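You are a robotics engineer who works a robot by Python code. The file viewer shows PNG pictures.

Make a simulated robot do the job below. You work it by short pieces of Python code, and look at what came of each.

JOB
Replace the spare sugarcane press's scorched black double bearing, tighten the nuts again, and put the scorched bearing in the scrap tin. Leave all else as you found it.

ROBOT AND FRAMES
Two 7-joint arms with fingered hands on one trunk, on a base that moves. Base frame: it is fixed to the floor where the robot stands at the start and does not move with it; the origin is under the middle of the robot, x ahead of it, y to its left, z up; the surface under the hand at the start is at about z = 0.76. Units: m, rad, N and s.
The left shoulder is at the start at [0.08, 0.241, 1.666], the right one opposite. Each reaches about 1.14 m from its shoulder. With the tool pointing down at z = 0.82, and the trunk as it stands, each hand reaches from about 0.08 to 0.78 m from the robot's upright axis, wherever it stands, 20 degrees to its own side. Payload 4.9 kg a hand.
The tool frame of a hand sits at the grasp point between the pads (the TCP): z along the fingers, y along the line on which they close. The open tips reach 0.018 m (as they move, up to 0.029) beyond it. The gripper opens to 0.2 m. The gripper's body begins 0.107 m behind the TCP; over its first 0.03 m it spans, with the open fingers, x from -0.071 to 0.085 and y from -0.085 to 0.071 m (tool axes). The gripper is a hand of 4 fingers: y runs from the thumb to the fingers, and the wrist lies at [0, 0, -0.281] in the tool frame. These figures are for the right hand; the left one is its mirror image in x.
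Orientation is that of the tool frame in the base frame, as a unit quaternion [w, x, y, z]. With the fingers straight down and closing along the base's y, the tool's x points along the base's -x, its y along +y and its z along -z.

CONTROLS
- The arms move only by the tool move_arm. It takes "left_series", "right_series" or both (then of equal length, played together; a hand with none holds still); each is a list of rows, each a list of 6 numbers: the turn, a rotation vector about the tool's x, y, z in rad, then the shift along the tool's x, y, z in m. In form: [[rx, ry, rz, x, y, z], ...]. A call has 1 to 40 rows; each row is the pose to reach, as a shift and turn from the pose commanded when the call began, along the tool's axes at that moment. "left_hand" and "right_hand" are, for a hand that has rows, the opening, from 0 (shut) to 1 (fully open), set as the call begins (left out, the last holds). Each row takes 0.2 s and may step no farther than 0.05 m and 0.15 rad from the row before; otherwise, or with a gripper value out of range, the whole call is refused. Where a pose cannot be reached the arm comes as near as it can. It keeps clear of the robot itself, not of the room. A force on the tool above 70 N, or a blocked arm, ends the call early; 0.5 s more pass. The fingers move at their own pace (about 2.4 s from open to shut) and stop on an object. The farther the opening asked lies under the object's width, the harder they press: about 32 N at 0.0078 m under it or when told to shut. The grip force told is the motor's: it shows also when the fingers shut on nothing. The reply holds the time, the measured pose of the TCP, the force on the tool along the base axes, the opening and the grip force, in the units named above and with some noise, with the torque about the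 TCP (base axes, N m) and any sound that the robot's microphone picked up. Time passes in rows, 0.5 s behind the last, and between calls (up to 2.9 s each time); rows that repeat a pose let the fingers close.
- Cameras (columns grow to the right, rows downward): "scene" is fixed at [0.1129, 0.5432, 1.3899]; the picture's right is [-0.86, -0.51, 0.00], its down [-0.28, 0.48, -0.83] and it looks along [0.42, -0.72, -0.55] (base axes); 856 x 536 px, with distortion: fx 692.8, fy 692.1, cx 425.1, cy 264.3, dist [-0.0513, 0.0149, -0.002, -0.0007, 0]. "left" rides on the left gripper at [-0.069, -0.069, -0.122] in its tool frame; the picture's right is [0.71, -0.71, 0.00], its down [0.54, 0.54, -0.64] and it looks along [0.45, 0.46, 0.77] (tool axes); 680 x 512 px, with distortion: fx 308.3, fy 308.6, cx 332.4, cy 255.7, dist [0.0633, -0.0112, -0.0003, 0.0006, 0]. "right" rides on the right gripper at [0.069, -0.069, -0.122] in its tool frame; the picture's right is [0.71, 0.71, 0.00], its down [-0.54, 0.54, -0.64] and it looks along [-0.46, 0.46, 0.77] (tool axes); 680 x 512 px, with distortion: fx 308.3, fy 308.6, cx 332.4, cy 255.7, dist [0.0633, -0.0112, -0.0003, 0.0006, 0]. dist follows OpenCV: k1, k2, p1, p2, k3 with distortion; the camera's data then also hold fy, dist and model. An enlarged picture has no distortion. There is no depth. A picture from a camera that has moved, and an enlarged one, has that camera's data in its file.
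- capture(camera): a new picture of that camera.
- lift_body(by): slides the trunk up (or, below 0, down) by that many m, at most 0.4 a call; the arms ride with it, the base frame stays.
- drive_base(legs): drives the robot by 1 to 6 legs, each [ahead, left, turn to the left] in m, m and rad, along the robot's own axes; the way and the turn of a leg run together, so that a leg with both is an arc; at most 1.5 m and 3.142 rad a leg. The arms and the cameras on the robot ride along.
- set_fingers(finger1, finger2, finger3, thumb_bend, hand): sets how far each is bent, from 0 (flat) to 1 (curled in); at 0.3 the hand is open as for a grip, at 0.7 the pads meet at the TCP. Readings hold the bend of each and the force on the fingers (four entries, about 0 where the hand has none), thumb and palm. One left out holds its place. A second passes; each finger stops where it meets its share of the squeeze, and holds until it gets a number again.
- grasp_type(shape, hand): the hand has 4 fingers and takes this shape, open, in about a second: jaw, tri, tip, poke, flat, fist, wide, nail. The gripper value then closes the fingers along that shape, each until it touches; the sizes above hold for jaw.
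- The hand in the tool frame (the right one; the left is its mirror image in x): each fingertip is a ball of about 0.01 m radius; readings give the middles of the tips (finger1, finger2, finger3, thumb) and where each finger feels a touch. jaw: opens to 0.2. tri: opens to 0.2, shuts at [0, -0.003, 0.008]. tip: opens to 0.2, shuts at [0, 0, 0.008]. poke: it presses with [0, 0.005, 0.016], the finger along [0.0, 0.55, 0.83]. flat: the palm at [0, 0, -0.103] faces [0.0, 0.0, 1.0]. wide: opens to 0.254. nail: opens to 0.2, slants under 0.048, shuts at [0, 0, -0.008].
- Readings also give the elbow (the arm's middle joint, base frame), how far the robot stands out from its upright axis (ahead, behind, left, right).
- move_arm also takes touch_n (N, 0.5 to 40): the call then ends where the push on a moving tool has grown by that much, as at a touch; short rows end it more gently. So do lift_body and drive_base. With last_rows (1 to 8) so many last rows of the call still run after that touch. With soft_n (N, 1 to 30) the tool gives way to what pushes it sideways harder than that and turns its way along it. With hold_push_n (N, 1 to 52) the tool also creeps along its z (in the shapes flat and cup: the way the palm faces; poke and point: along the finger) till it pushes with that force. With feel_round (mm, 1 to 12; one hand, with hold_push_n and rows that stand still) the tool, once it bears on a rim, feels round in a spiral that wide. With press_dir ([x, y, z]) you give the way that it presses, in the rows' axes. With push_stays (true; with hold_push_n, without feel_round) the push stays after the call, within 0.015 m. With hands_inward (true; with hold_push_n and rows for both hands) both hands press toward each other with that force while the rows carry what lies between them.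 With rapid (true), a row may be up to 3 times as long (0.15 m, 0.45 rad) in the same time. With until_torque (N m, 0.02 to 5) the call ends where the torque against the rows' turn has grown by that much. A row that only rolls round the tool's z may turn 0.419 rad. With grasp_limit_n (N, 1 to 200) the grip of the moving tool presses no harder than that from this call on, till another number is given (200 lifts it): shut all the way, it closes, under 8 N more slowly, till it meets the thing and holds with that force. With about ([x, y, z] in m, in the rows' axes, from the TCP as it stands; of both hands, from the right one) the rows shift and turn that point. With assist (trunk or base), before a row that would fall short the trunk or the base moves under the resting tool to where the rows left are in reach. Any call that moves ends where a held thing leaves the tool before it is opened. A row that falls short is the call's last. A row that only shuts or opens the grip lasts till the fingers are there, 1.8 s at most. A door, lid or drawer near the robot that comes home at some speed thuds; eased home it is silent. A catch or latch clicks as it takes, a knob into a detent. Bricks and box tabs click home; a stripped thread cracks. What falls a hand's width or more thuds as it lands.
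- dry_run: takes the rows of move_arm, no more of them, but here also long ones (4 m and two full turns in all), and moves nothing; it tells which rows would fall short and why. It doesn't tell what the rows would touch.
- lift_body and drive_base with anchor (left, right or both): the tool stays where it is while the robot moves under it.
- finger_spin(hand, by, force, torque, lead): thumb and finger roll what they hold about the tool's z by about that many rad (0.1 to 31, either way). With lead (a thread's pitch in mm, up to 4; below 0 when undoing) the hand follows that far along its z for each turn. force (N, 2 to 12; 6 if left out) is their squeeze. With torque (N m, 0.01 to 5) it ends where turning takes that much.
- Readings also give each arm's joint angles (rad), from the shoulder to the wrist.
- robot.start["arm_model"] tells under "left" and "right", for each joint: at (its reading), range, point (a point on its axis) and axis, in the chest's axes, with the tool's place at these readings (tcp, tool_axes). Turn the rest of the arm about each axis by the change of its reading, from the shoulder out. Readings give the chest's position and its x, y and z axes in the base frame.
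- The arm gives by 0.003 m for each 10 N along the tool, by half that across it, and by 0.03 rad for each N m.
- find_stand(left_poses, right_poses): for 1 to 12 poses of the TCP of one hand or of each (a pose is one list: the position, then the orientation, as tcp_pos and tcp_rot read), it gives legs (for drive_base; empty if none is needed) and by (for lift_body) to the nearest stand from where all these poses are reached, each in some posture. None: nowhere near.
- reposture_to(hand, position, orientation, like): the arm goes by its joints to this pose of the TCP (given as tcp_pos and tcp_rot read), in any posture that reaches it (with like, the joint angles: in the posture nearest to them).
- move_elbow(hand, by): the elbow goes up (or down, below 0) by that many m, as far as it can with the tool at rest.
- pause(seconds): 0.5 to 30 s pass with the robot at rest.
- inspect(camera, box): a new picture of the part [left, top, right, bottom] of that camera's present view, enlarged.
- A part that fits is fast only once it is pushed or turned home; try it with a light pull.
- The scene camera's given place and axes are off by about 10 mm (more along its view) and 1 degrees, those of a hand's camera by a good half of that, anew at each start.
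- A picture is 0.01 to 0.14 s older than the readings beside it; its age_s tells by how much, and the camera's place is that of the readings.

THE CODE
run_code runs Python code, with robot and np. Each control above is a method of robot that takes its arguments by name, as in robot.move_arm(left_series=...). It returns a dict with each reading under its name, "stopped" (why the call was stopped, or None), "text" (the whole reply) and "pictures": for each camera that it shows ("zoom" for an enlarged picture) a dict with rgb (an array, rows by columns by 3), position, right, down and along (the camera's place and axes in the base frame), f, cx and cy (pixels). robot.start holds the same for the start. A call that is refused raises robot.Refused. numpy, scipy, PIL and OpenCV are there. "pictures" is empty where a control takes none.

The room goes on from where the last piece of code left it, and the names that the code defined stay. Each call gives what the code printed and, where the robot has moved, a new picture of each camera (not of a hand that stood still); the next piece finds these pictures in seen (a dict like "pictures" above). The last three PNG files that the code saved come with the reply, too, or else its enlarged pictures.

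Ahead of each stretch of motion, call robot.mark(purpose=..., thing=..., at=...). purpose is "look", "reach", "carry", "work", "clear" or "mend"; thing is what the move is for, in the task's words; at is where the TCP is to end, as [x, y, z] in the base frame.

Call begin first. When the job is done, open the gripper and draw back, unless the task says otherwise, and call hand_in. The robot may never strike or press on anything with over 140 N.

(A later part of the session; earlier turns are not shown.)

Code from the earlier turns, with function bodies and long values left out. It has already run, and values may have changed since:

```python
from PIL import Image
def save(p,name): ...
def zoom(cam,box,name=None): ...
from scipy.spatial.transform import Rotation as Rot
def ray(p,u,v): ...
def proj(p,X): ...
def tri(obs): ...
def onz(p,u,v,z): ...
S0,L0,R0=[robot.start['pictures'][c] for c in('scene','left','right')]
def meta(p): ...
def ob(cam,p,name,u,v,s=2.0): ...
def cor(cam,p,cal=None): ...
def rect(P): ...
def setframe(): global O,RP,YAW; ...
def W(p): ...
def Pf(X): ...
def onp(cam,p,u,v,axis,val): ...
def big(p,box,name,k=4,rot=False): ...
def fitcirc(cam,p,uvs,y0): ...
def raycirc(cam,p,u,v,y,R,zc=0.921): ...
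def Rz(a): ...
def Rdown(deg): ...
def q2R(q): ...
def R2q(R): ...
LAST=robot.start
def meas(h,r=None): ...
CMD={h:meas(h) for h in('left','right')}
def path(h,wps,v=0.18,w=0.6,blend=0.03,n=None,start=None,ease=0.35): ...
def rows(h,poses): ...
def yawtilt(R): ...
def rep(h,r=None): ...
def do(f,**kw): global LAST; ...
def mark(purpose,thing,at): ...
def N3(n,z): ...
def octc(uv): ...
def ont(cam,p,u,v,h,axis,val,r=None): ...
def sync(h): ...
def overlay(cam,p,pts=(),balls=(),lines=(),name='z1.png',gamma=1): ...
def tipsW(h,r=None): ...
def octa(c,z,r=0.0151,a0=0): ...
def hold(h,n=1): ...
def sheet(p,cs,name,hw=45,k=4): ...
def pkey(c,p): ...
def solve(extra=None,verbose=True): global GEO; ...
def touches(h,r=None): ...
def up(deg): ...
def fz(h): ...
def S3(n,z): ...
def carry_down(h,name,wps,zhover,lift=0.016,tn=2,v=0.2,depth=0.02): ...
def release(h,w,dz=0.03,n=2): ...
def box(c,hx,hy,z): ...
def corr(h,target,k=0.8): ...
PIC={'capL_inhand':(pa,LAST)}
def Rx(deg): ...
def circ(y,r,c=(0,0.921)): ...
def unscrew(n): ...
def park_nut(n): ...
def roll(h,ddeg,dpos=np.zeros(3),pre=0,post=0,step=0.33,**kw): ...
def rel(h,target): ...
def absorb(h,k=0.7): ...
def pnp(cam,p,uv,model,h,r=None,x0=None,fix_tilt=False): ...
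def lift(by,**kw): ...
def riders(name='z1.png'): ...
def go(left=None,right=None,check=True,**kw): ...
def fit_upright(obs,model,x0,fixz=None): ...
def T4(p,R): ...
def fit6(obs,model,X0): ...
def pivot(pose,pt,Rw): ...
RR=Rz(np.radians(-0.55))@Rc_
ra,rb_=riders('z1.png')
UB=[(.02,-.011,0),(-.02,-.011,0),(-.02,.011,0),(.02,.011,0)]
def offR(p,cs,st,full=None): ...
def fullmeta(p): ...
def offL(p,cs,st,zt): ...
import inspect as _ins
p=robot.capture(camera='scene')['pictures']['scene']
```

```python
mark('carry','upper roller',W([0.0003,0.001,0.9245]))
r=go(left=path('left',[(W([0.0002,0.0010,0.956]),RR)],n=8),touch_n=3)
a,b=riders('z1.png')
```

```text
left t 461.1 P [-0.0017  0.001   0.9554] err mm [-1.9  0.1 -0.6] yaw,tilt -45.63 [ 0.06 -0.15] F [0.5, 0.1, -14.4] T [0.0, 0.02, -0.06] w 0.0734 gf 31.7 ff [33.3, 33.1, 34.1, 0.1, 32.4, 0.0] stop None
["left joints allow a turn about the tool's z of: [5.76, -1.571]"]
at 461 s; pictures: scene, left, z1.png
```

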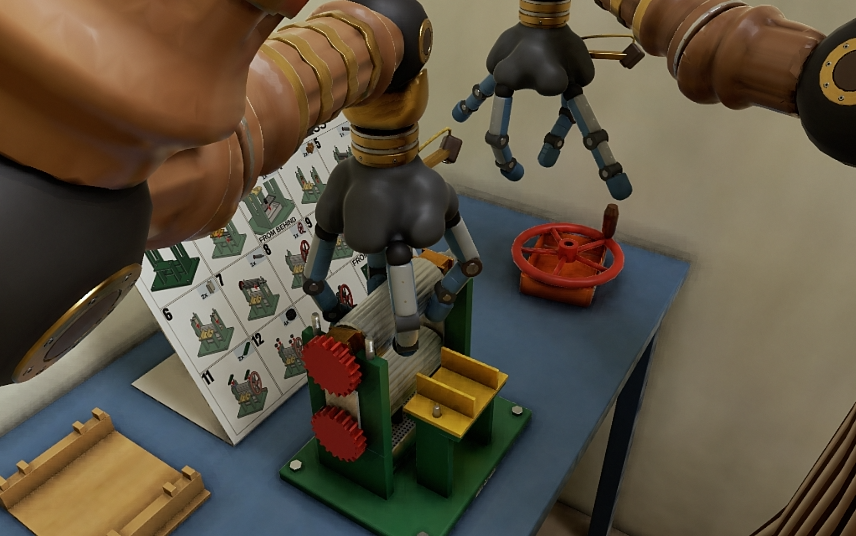

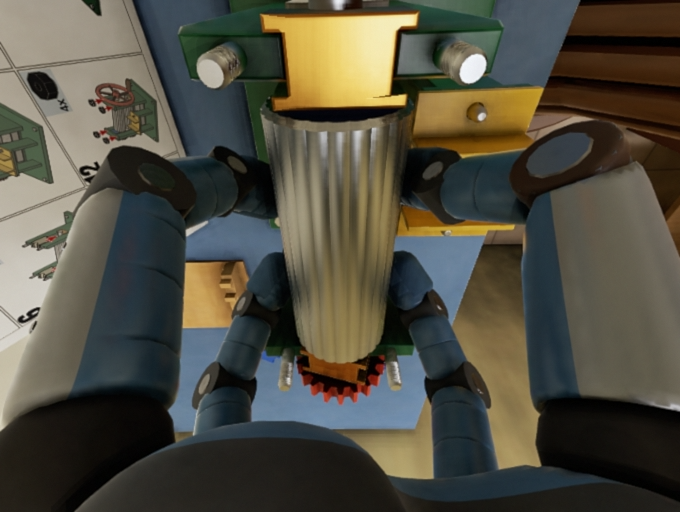

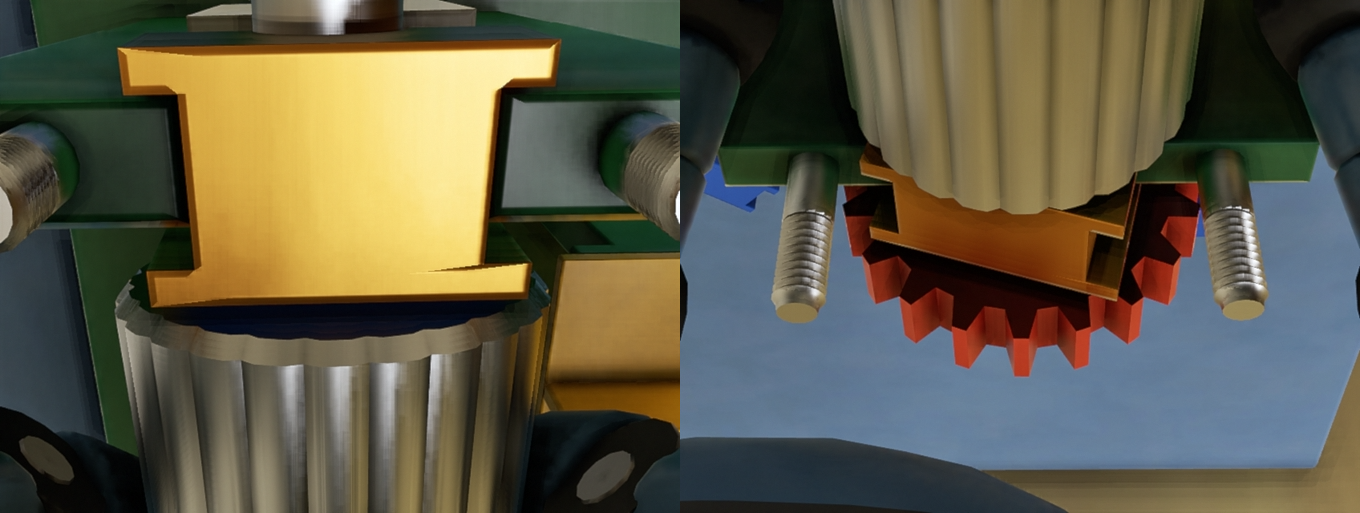

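```python
a=zoom('left',[285,325,400,412]); 
Image.fromarray((255*(a['rgb']/255.)**0.6).astype(np.uint8)).resize((1360,1024),Image.LANCZOS).save('z1.png')
b=zoom('scene',[280,290,420,400]); Image.fromarray((255*(b['rgb']/255.)**0.6).astype(np.uint8)).save('z2.png')
print(UB)
PIC['tiltL']=a
```

```text
[(0.02, -0.011, 0), (-0.02, -0.011, 0), (-0.02, 0.011, 0), (0.02, 0.011, 0)]
at 461 s; pictures: z1.png, z2.png
```

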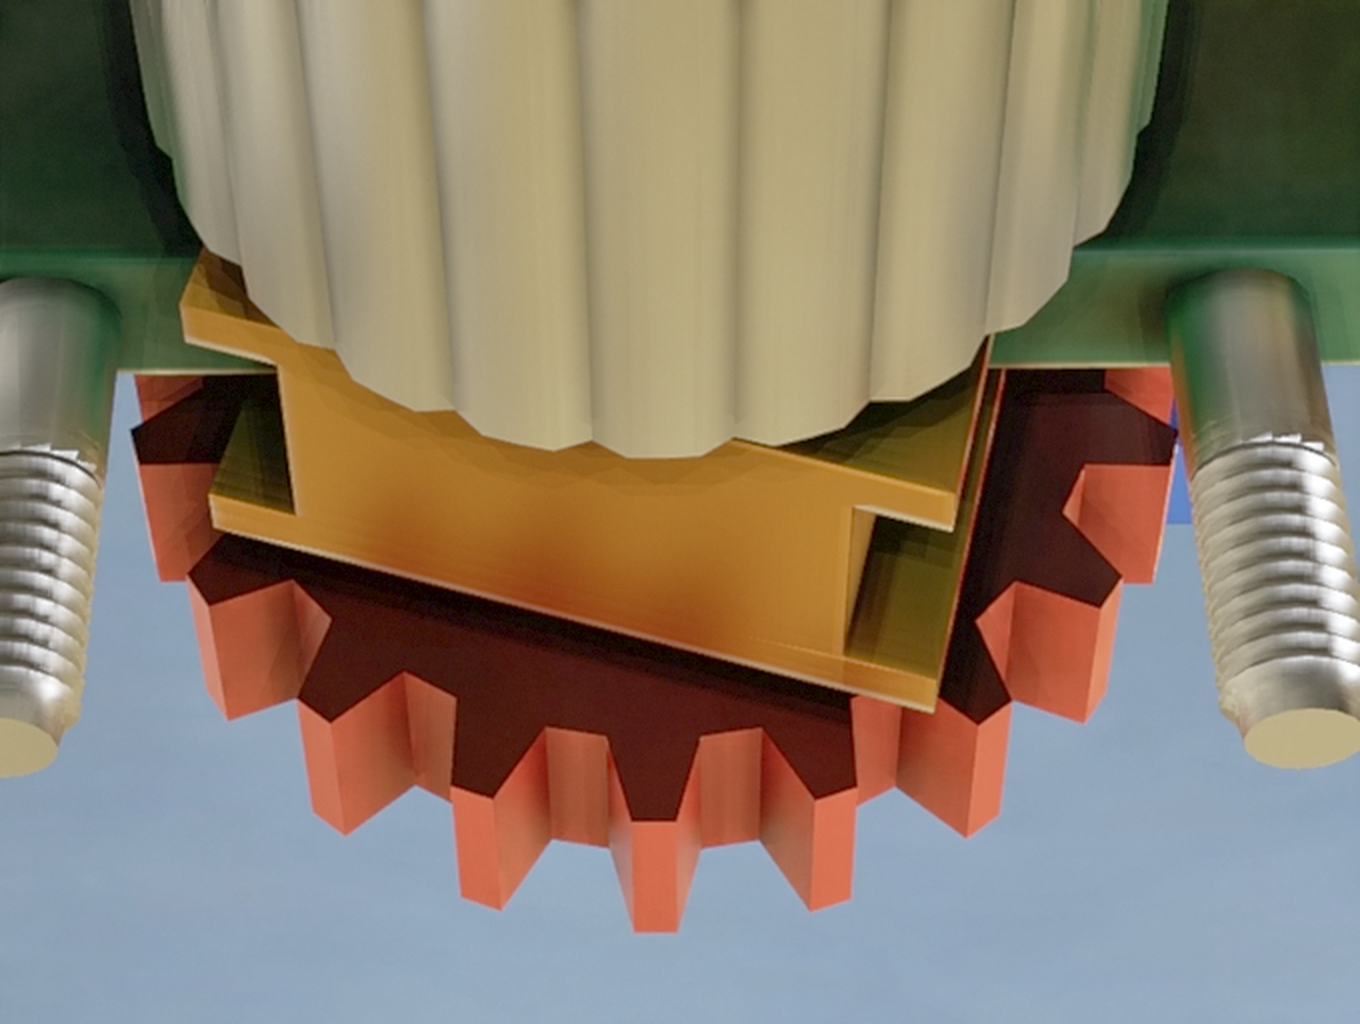

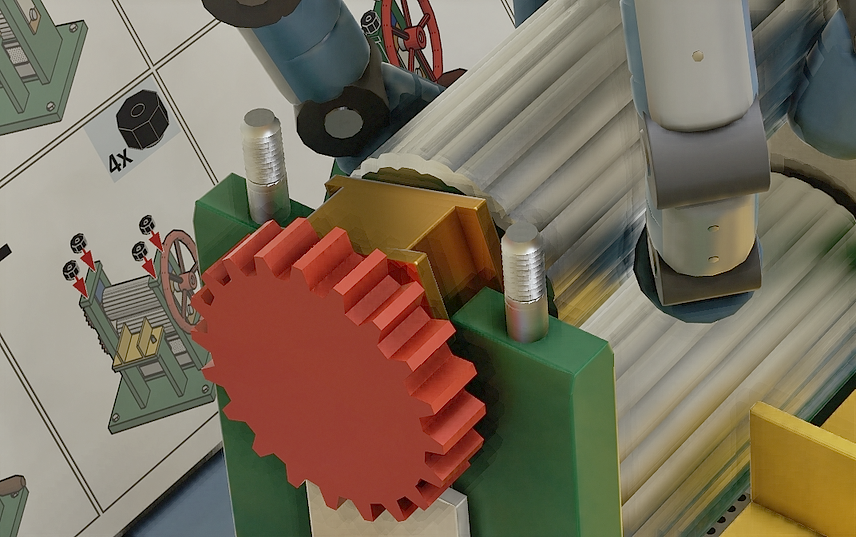

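```python
M=[(0.02,-0.011,0),(0.02,0.011,0),(-0.02,-0.011,0),(-0.02,0.011,0)]
uvL=[(183/2,306/2),(215/2,527/2),(955/2,493/2),(936/2,711/2)]
uvS=[(338,176),None,(487,199),(424,255)]
x,res=fit6([('left',a,uvL)],M,[0,0.079,0.976]); print(np.round(x[:3],4),np.degrees(x[3:]),res)
x2,res=fit6([('left',a,uvL),('scene',b,uvS)],M,[0,0.079,0.976]); print(np.round(x2[:3],4),np.degrees(x2[3:]),res)
print([onp('left',a,*uv,2,0.9895) for uv in((1303/2,738/2),(0/2,747/2))])
print([onp('scene',b,*uv,2,0.9895) for uv in((260,117),(522,230))])
for xx in (x,x2):
    Rb=Rot.from_rotvec(xx[3:]).as_matrix()
    for nm,m in dict(near_in_bot=(-0.02,-0.011,-0.02),near_out_bot=(-0.02,0.011,-0.02),far_in_bot=(0.02,-0.011,-0.02),far_out_bot=(0.02,0.011,-0.02),near_body=(-0.0135,0,-0.02),far_body=(0.0135,0,-0.02),far_body_top=(0.0135,0,0)).items():
        print(nm,np.round(xx[:3]+Rb@m,4))
```

```text
[0.0054 0.0794 0.9773] [-1.0246 15.5634  0.1757] [-1. -0.  1.  0.  1.  0. -1. -0.]
[0.0053 0.0785 0.9778] [-0.689  15.6684  0.2503] [ -1.  -2.   1.   0.   2.  -1.   1.   1.  -5.  -8.  -3.  -7. -11.   1.]
[array([-0.0309,  0.0797,  0.9895]), array([0.0332, 0.0798, 0.9895])]
[array([0.032 , 0.0786, 0.9895]), array([-0.0316,  0.0781,  0.9895])]
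near_in_bot [-0.0192  0.068   0.9636]
near_out_bot [-0.0193  0.09    0.9632]
far_in_bot [0.0194 0.0681 0.9529]
far_out_bot [0.0193 0.0901 0.9525]
near_body [-0.013   0.079   0.9617]
far_body [0.0131 0.0791 0.9544]
far_body_top [0.0184 0.0794 0.9737]
near_in_bot [-0.0193  0.0672  0.964 ]
near_out_bot [-0.0194  0.0892  0.9638]
far_in_bot [0.0192 0.0673 0.9532]
far_out_bot [0.0191 0.0893 0.953 ]
near_body [-0.0131  0.0782  0.9622]
far_body [0.0129 0.0783 0.9549]
far_body_top [0.0183 0.0785 0.9741]
at 461 s; pictures: none, as the robot has not moved
```

```python
mark('mend','upper bearing',W([0.0012,0.001,0.960]))
r=go(left=path('left',[(W([0.0010,0.0010,0.9595]),RR),(W([0.0018,0.0010,0.9600]),RR)],n=4))
a,b=riders('z1.png')
```

```text
left t 462.4 P [-0.0009  0.0012  0.9577] err mm [-2.7  0.3 -2.3] yaw,tilt -45.63 [ 0.06 -0.15] F [-2.6, -0.7, -15.6] T [-0.04, 0.01, -0.05] w 0.0734 gf 31.9 ff [33.0, 33.1, 34.5, 0.1, 33.4, 0.1] stop None
["left joints allow a turn about the tool's z of: [5.76, -1.571]"]
at 462 s; pictures: scene, left, z1.png
```

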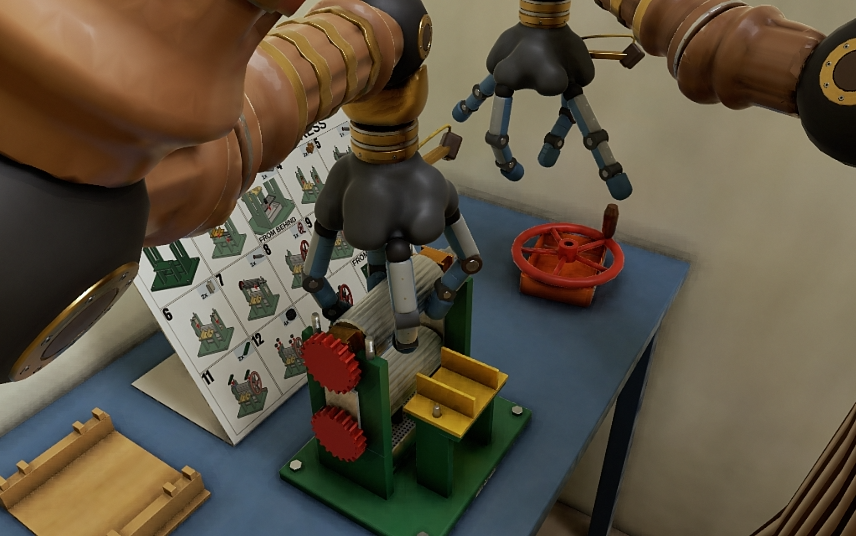

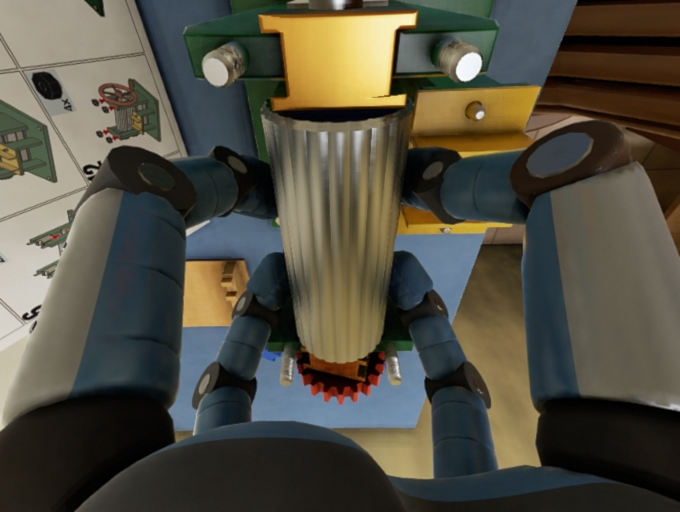

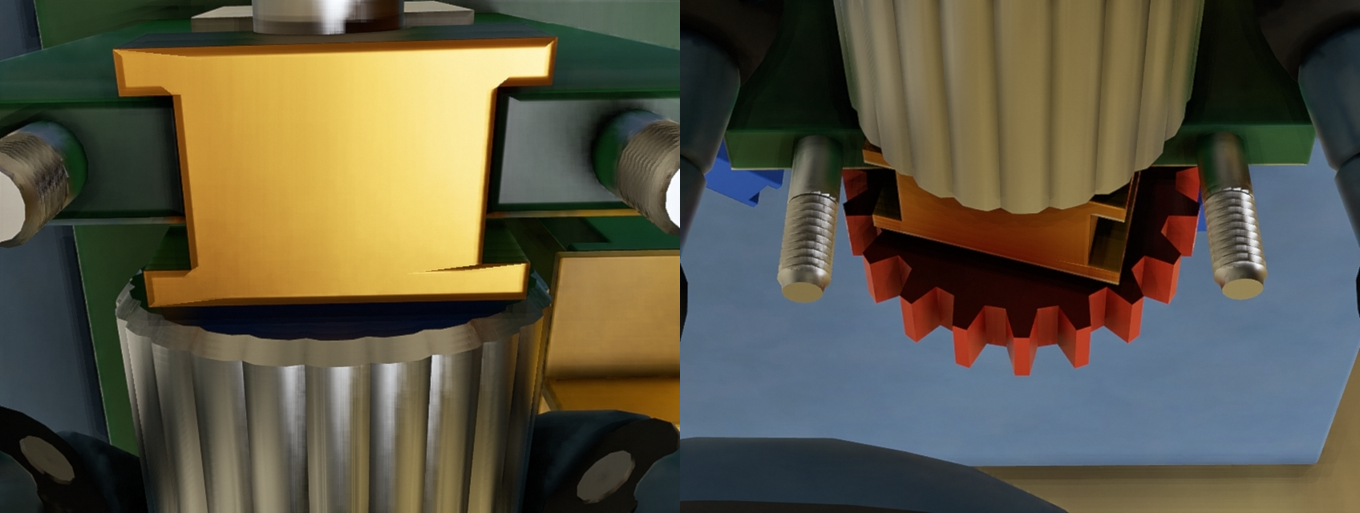

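```python
a=zoom('left',[285,325,400,412]); 
Image.fromarray((255*(a['rgb']/255.)**0.6).astype(np.uint8)).resize((1360,1024),Image.LANCZOS).save('z1.png')
b=zoom('scene',[300,310,400,390]); Image.fromarray((255*(b['rgb']/255.)**0.6).astype(np.uint8)).resize((1360,1024),Image.LANCZOS).save('z2.png')
print(b['rgb'].shape)
print(onp('left',PIC['tiltL'],655/2,931/2,1,0.105),onp('left',PIC['tiltL'],655/2,822/2,1,0.093))
print([k for k in PIC])
```

```text
(537, 856, 3)
[0.0008 0.105  0.9872] [0.0008 0.093  0.9871]
['capL_inhand', 'capL_down', 'blueL_inhand', 'wheel_on', 'shaft', 'wheel_put', 'wheel_rel', 'FR_down', 'NR_down', 'capR_inhand', 'capR_down', 'blueR_inhand', 'blueR_down', 'rollerR0', 'rollerL0', 'rollerR1', 'rollerL1', 'rollerR2', 'rollerL2', 'rollerR3', 'rollerL3', 'rollerR4', 'rollerL4', 'black_seated', 'black_out', 'black_out_s', 'black_down', 'tiltL']
at 462 s; pictures: z1.png, z2.png
```

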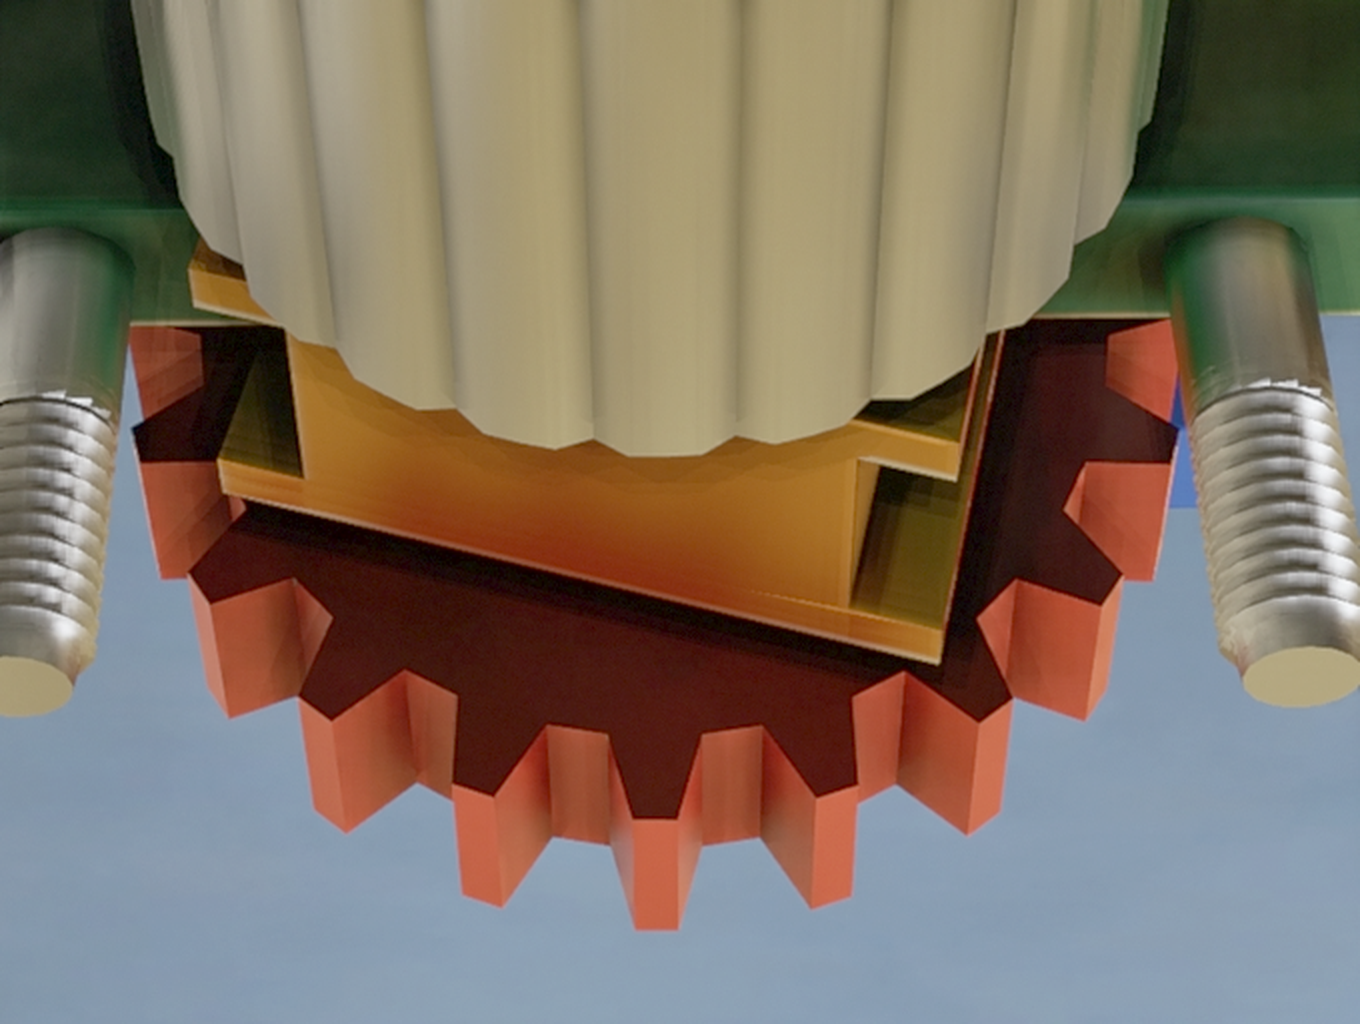

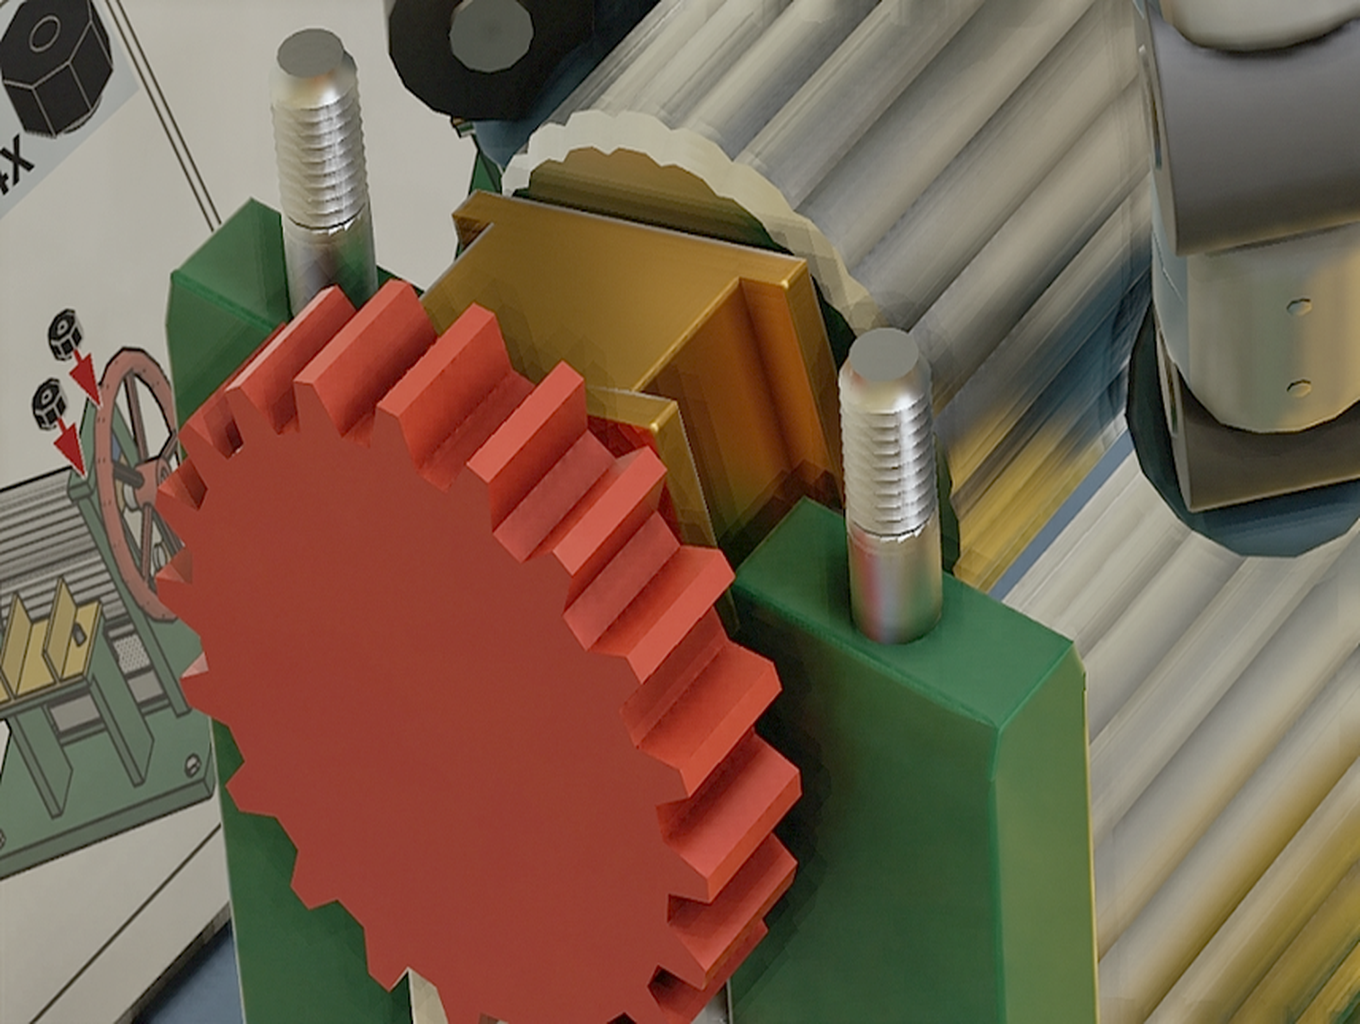

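```python
uvL=[(190/2,268/2),(223/2,494/2),(961/2,443/2),(941/2,665/2)]
x,res=fit6([('left',a,uvL)],M,[0,0.079,0.976]); print(np.round(x[:3],4),np.degrees(x[3:]),res)
print([onp('left',a,*uv,2,0.9895) for uv in((1302/2,676/2),(14/2,686/2))])
print(onp('left',a,656/2,929/2,1,0.105))
s=0.856/1.36
pts=[(806,499),(735,568),(1072,643),(999,728)]
print([np.round(onp('scene',b,u*856/1360,v*537/1024,2,0.9655),4) for u,v in pts])
print('stud',onp('scene',b,884*856/1360,353*537/1024,2,0.9895))
for k in ('black_out','black_out_s','rollerL2','rollerL3'):
    p=PIC[k]; print(k,type(p))
ims=[PIC[k]['rgb'] for k in ('black_out','black_out_s')]
print([i.shape for i in ims])
Image.fromarray(ims[1]).save('z1.png')
p=zoom('scene',[150,100,400,420],'z2.png')
```

```text
[0.0045 0.0786 0.978 ] [-0.6604 14.7872  0.2798] [-0.  0.  0. -0.  0. -0. -0.  0.]
[array([-0.0317,  0.0785,  0.9895]), array([0.0322, 0.0788, 0.9895])]
[0.0002 0.105  0.9897]
[array([-0.0179,  0.0735,  0.9655]), array([-0.0173,  0.0829,  0.9655]), array([-0.0469,  0.0735,  0.9655]), array([-0.0469,  0.0842,  0.9655])]
stud [-0.0319  0.0786  0.9895]
black_out <class 'tuple'>
black_out_s <class 'dict'>
rollerL2 <class 'dict'>
rollerL3 <class 'dict'>
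Traceback (most recent call last):
  File "code108", line 12, in <module>
    ims=[PIC[k]['rgb'] for k in ('black_out','black_out_s')]
         ~~~~~~^^^^^^^
TypeError: tuple indices must be integers or slices, not str
at 462 s; pictures: none, as the robot has not moved
```

```python
mark('carry','upper roller',W([0.0015,0.001,0.9245]))
r=go(left=path('left',[(W([0.0022,0.0010,0.948]),RR)],n=7),touch_n=5)
a,b=riders('z1.png')
```

```text
left t 464.3 P [0.0011 0.0011 0.947 ] err mm [-1.1  0.2 -1. ] yaw,tilt -45.53 [ 0.1  -0.05] F [0.0, -0.8, -13.9] T [-0.12, 0.01, 0.01] w 0.0733 gf 32.5 ff [33.4, 33.3, 35.0, 0.1, 31.8, 0.1] stop None
["left joints allow a turn about the tool's z of: [5.76, -1.571]"]
at 464 s; pictures: scene, left, z1.png
```

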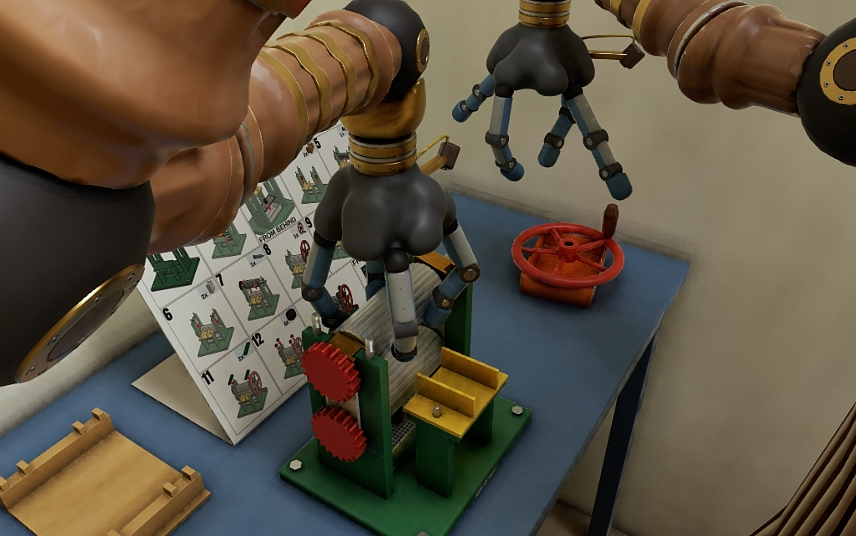

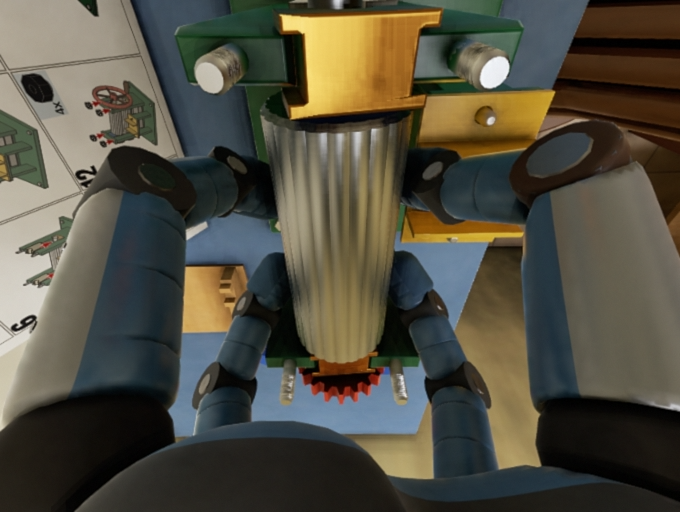

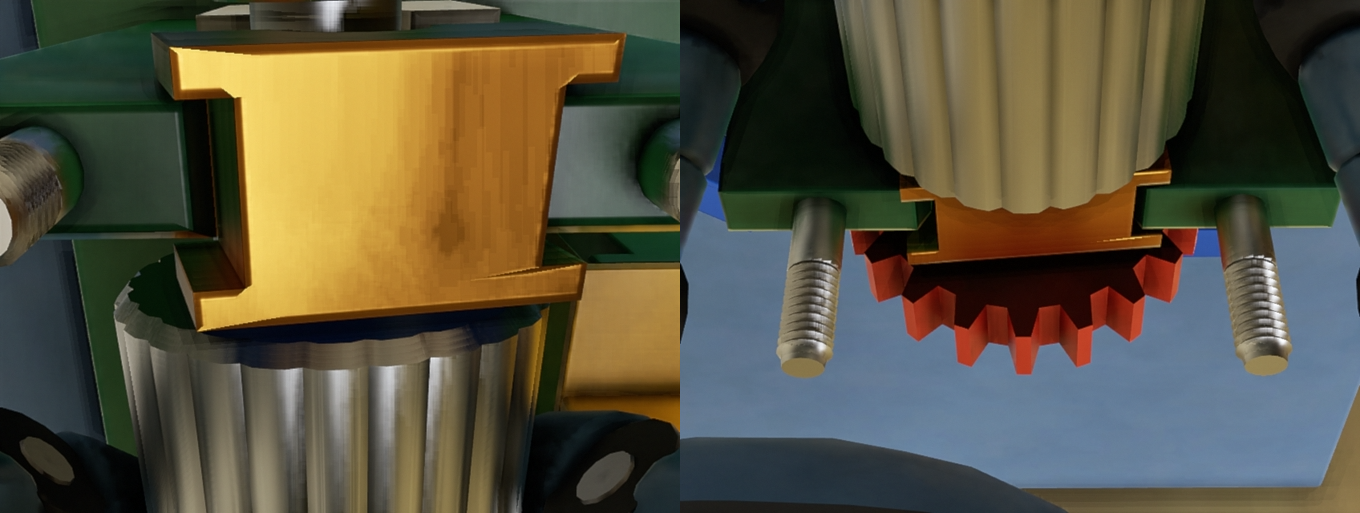

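```python
uvR=[(171,49),(201,331),(627,34),(581,299)]
MR=[(0.02,-0.011,0),(0.02,0.011,0),(-0.02,-0.011,0),(-0.02,0.011,0)]
x,res=fit6([('left',a,uvR)],MR,[0,-0.079,0.97]); print(np.round(x[:3],4),np.degrees(x[3:]),res)
full=LAST['pictures']['left']
print([np.round(onp('left',full,*uv,2,0.9895),4) for uv in((209,76),(494,73))])
print([np.round(onp('left',b,u-680,v,2,0.9895),4) for u,v in((803,368),(1267,365))],onp('left',b,1024-680,374,1,0.105))
uvL=[(901-680,189),(909-680,265),(1171-680,169),(1161-680,247)]
x,res=fit6([('left',b,uvL)],M,[0,0.079,0.97]); print(np.round(x[:3],4),np.degrees(x[3:]),res)
c=zoom('scene',[400,225,490,300],'z2.png')
```

```text
[-0.0023 -0.0798  0.9766] [ -1.2859 -12.4912   0.2511] [ 1.  0. -2. -0. -0. -0.  0.  0.]
Traceback (most recent call last):
  File "code110", line 5, in <module>
    full=LAST['pictures']['left']
         ~~~~~~~~~~~~~~~~^^^^^^^^
KeyError: 'left'
at 464 s; pictures: none, as the robot has not moved
```

```python
full=robot.capture(camera='left')['pictures']['left']
print([np.round(onp('left',full,*uv,2,0.9895),4) for uv in((209,76),(494,73))])
print([np.round(onp('left',b,u-680,v,2,0.9895),4) for u,v in((803,368),(1267,365))],onp('left',b,1024-680,374,1,0.105))
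uvL=[(901-680,189),(909-680,265),(1171-680,169),(1161-680,247)]
x,res=fit6([('left',b,uvL)],M,[0,0.079,0.97]); print(np.round(x[:3],4),np.degrees(x[3:]),res)
c=zoom('scene',[400,225,490,300],'z2.png')
```

```text
[array([ 0.0336, -0.0804,  0.9895]), array([-0.0312, -0.0801,  0.9895])]
[array([0.0333, 0.0809, 0.9895]), array([-0.0319,  0.0804,  0.9895])] [0.0018 0.105  0.9793]
[-0.0001  0.0789  0.9678] [-0.4735 -4.0805  0.3884] [-0. -0.  0.  0.  0.  0. -0. -0.]
at 464 s; pictures: z2.png
```

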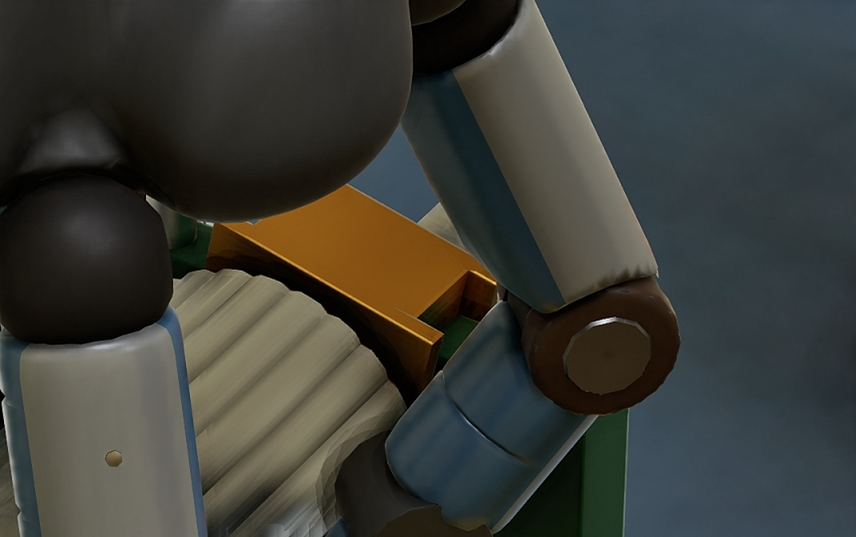

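```python
mark('carry','upper roller',W([0.0006,0.001,0.921]))
r=go(left=path('left',[(W([0.0008,0.0010,0.944]),RR),(W([0.0006,0.0010,0.920]),RR)],n=12),touch_n=8)
a,b=riders('z1.png')
c=zoom('scene',[290,330,410,470],'z2.png')
```

```text
left t 467.2 P [0.0002 0.0004 0.9201] err mm [-0.4 -0.6  0.1] yaw,tilt -45.53 [-0.04 -0.36] F [0.1, 0.6, -11.1] T [0.19, -0.01, -0.08] w 0.0734 gf 32.1 ff [33.6, 33.2, 33.6, 0.1, 32.5, 0.0] stop None
["left joints allow a turn about the tool's z of: [5.76, -1.571]"]
at 467 s; pictures: scene, left, z1.png, z2.png
```

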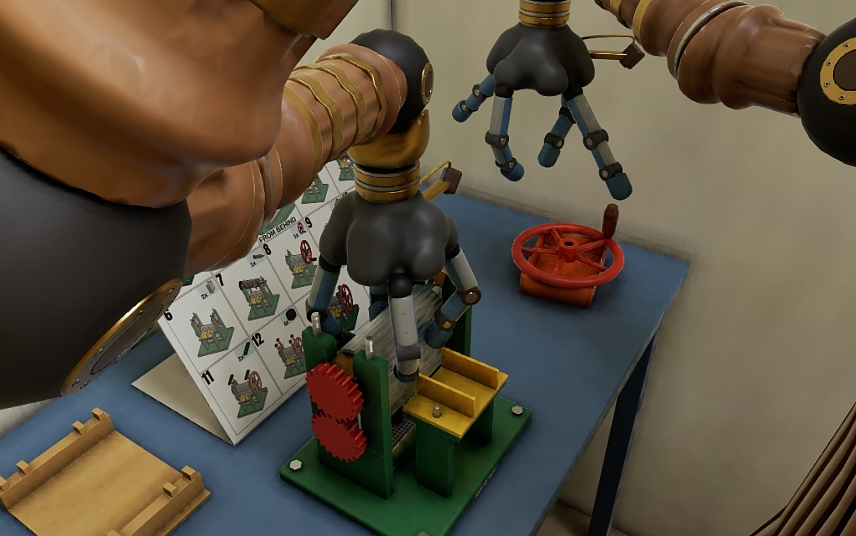

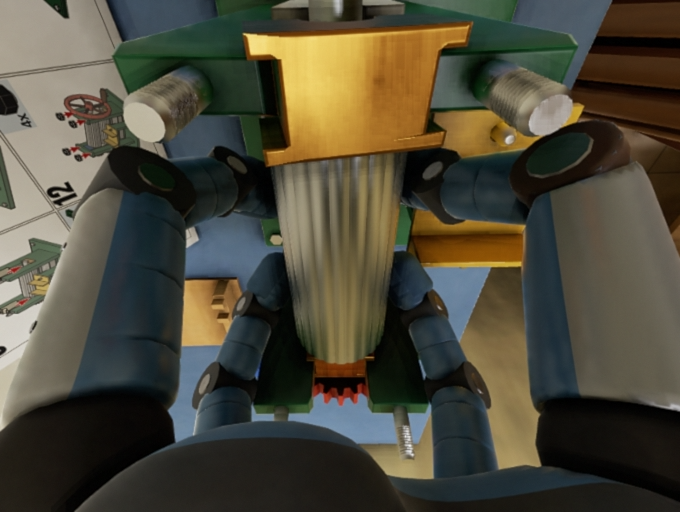

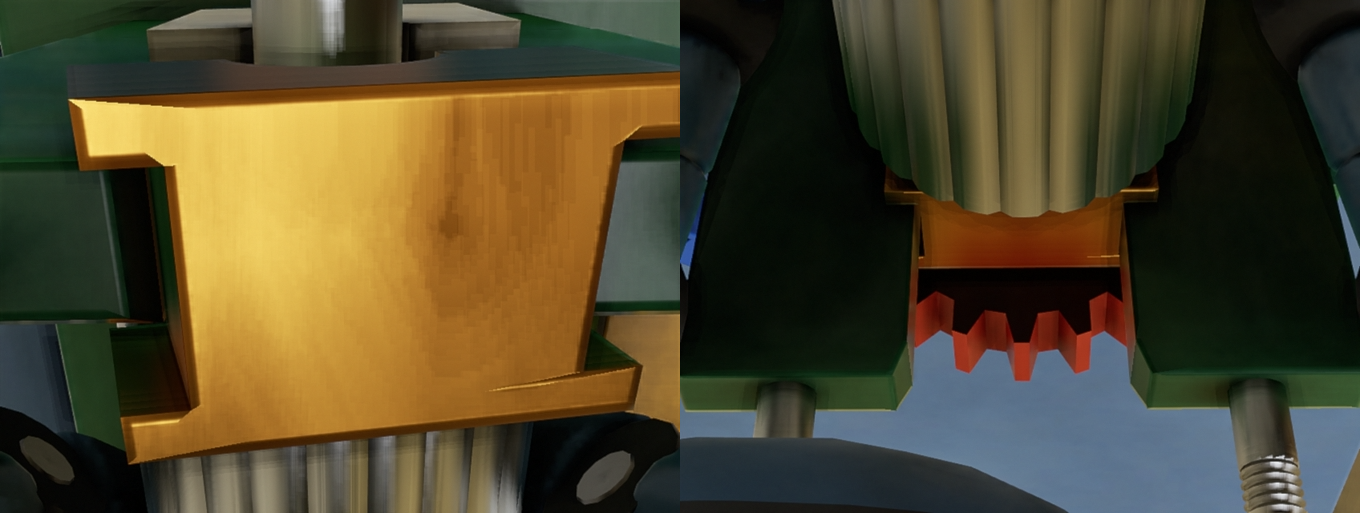

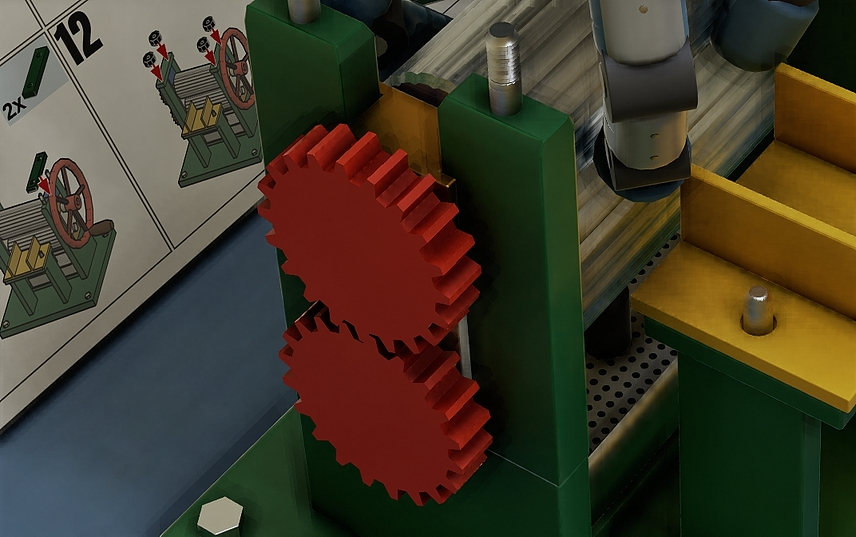

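```python
c=zoom('scene',[305,390,375,450]); Image.fromarray((255*(c['rgb']/255.)**0.6).astype(np.uint8)).save('z1.png')
print(onp('left',b,1022-680,380,1,0.105))
for k in ('rollerL0','rollerL1','rollerR0'):
    print(k,PIC[k]['rgb'].shape,Pf(np.array(PIC[k]['position'])))
print(Pf(np.array(b['position'])))
Image.fromarray(np.hstack([PIC['rollerL0']['rgb'],b['rgb']])).save('z2.png')
```

```text
[0.0001 0.105  0.9543]
rollerL0 (513, 680, 3) [-0.0017 -0.0993  1.1247]
rollerL1 (513, 680, 3) [-0.0007 -0.098   1.0422]
rollerR0 (513, 680, 3) [-0.0017 -0.0993  1.1247]
[-0.0013 -0.0975  1.0421]
at 467 s; pictures: z1.png, z2.png
```

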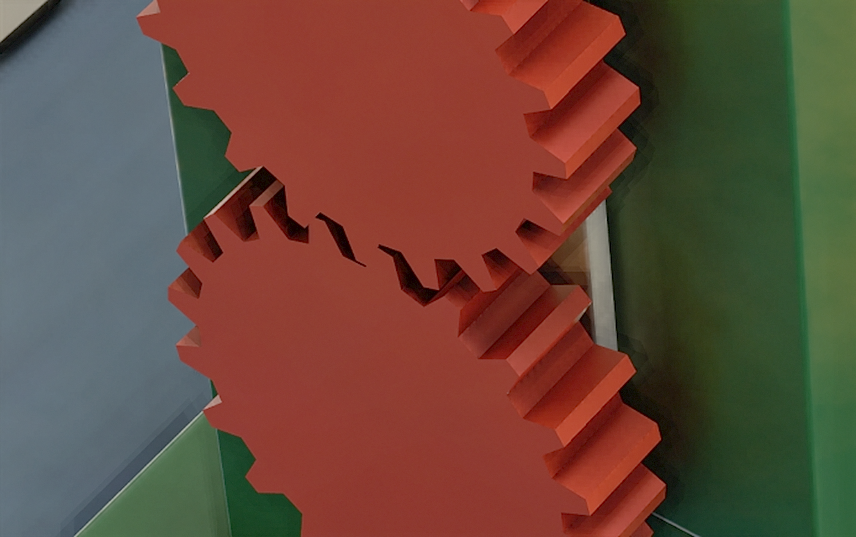

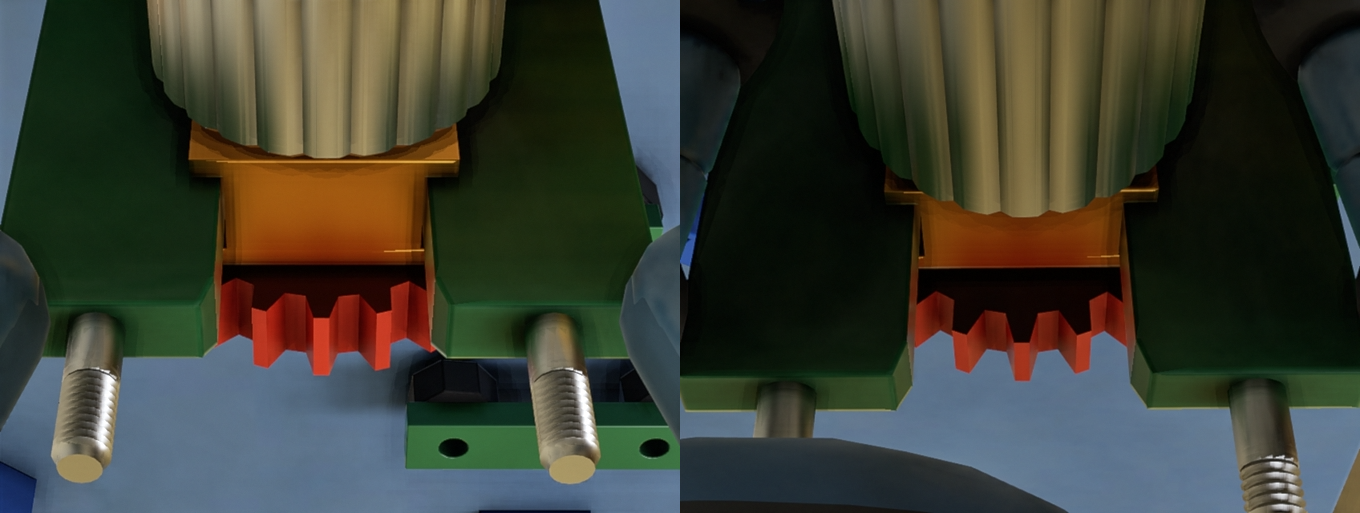

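```python
Image.fromarray(np.hstack([PIC['rollerL1']['rgb'],b['rgb']])).save('z2.png')
Image.fromarray(np.hstack([PIC['rollerR1']['rgb'],a['rgb']])).save('z1.png')
p=PIC['rollerL1']; print(p['f'],p['cx'],p['cy'],b['f'],b['cx'],b['cy'])
```

```text
1249.8 309.6 -218.8 1249.8 309.6 -218.8
at 467 s; pictures: z2.png, z1.png
```

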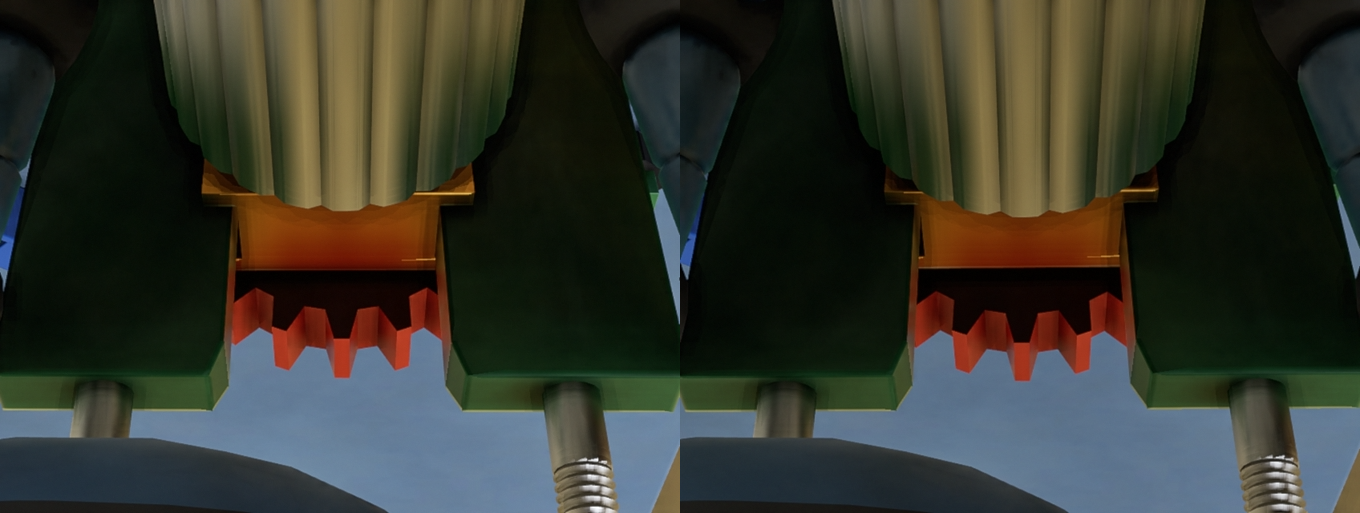

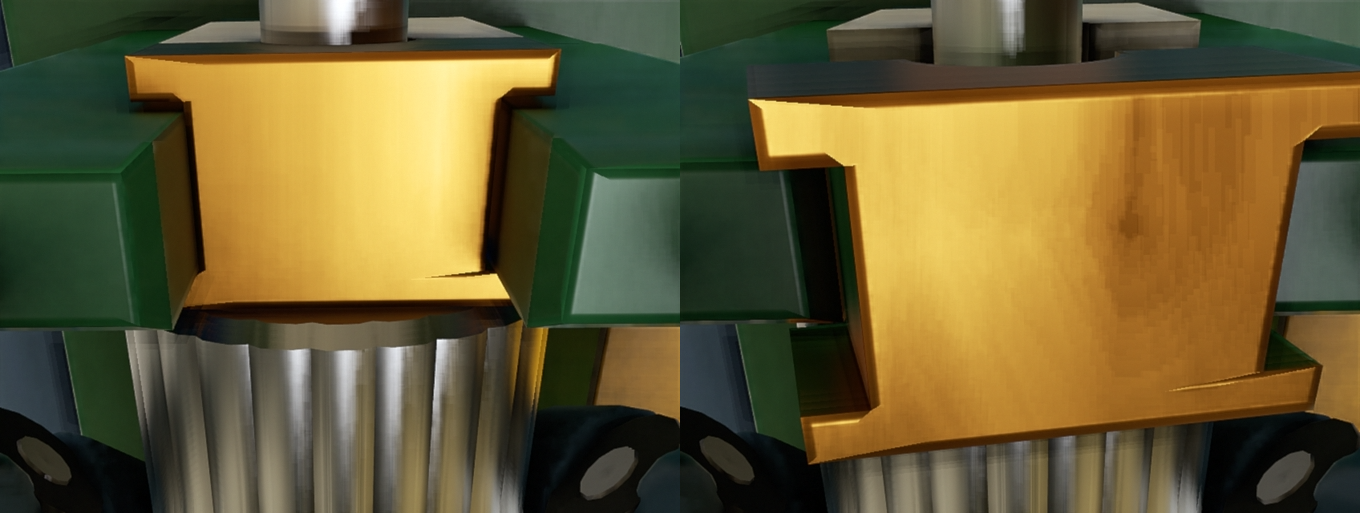

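```python
mark('clear','upper roller',W([0.0,0.0,1.0]))
p0=CMD['left'][0]
r=go(left=[(p0-[0,0,0.0015],RR),(p0-[0,0,0.002],RR)])
r=go(left=hold('left',3),left_hand=0.52)
T=np.array([Pf(t) for t in tipsW('left')]); P=Pf(meas('left')[0]); print(np.round(T-P,4))
a,b=riders('z1.png')
```

```text
left t 468.1 P [0.0003 0.0006 0.9198] err mm [-0.3 -0.4  1.8] yaw,tilt -45.52 [ 0.02 -0.51] F [0.1, -0.5, -9.2] T [0.17, -0.01, -0.06] w 0.0734 gf 31.9 ff [33.3, 33.1, 33.4, 0.0, 32.7, 0.0] stop None
["left joints allow a turn about the tool's z of: [5.76, -1.571]"]
left t 470.7 P [-0.0006  0.0006  0.9205] err mm [-1.2 -0.4  2.5] yaw,tilt -45.52 [ 0.02 -0.51] F [0.6, 0.4, -0.2] T [-0.01, -0.03, 0.0] w 0.1039 gf 0.1 ff [0.0, 0.0, 0.0, 0.0, 0.0, 0.1] stop None
["left joints allow a turn about the tool's z of: [5.76, -1.571]"]
[[ 0.0432 -0.0444 -0.0083]
 [ 0.0442  0.0439 -0.0068]
 [-0.0433  0.0445 -0.0084]
 [-0.0439 -0.0426 -0.0083]]
at 471 s; pictures: scene, left, z1.png
```

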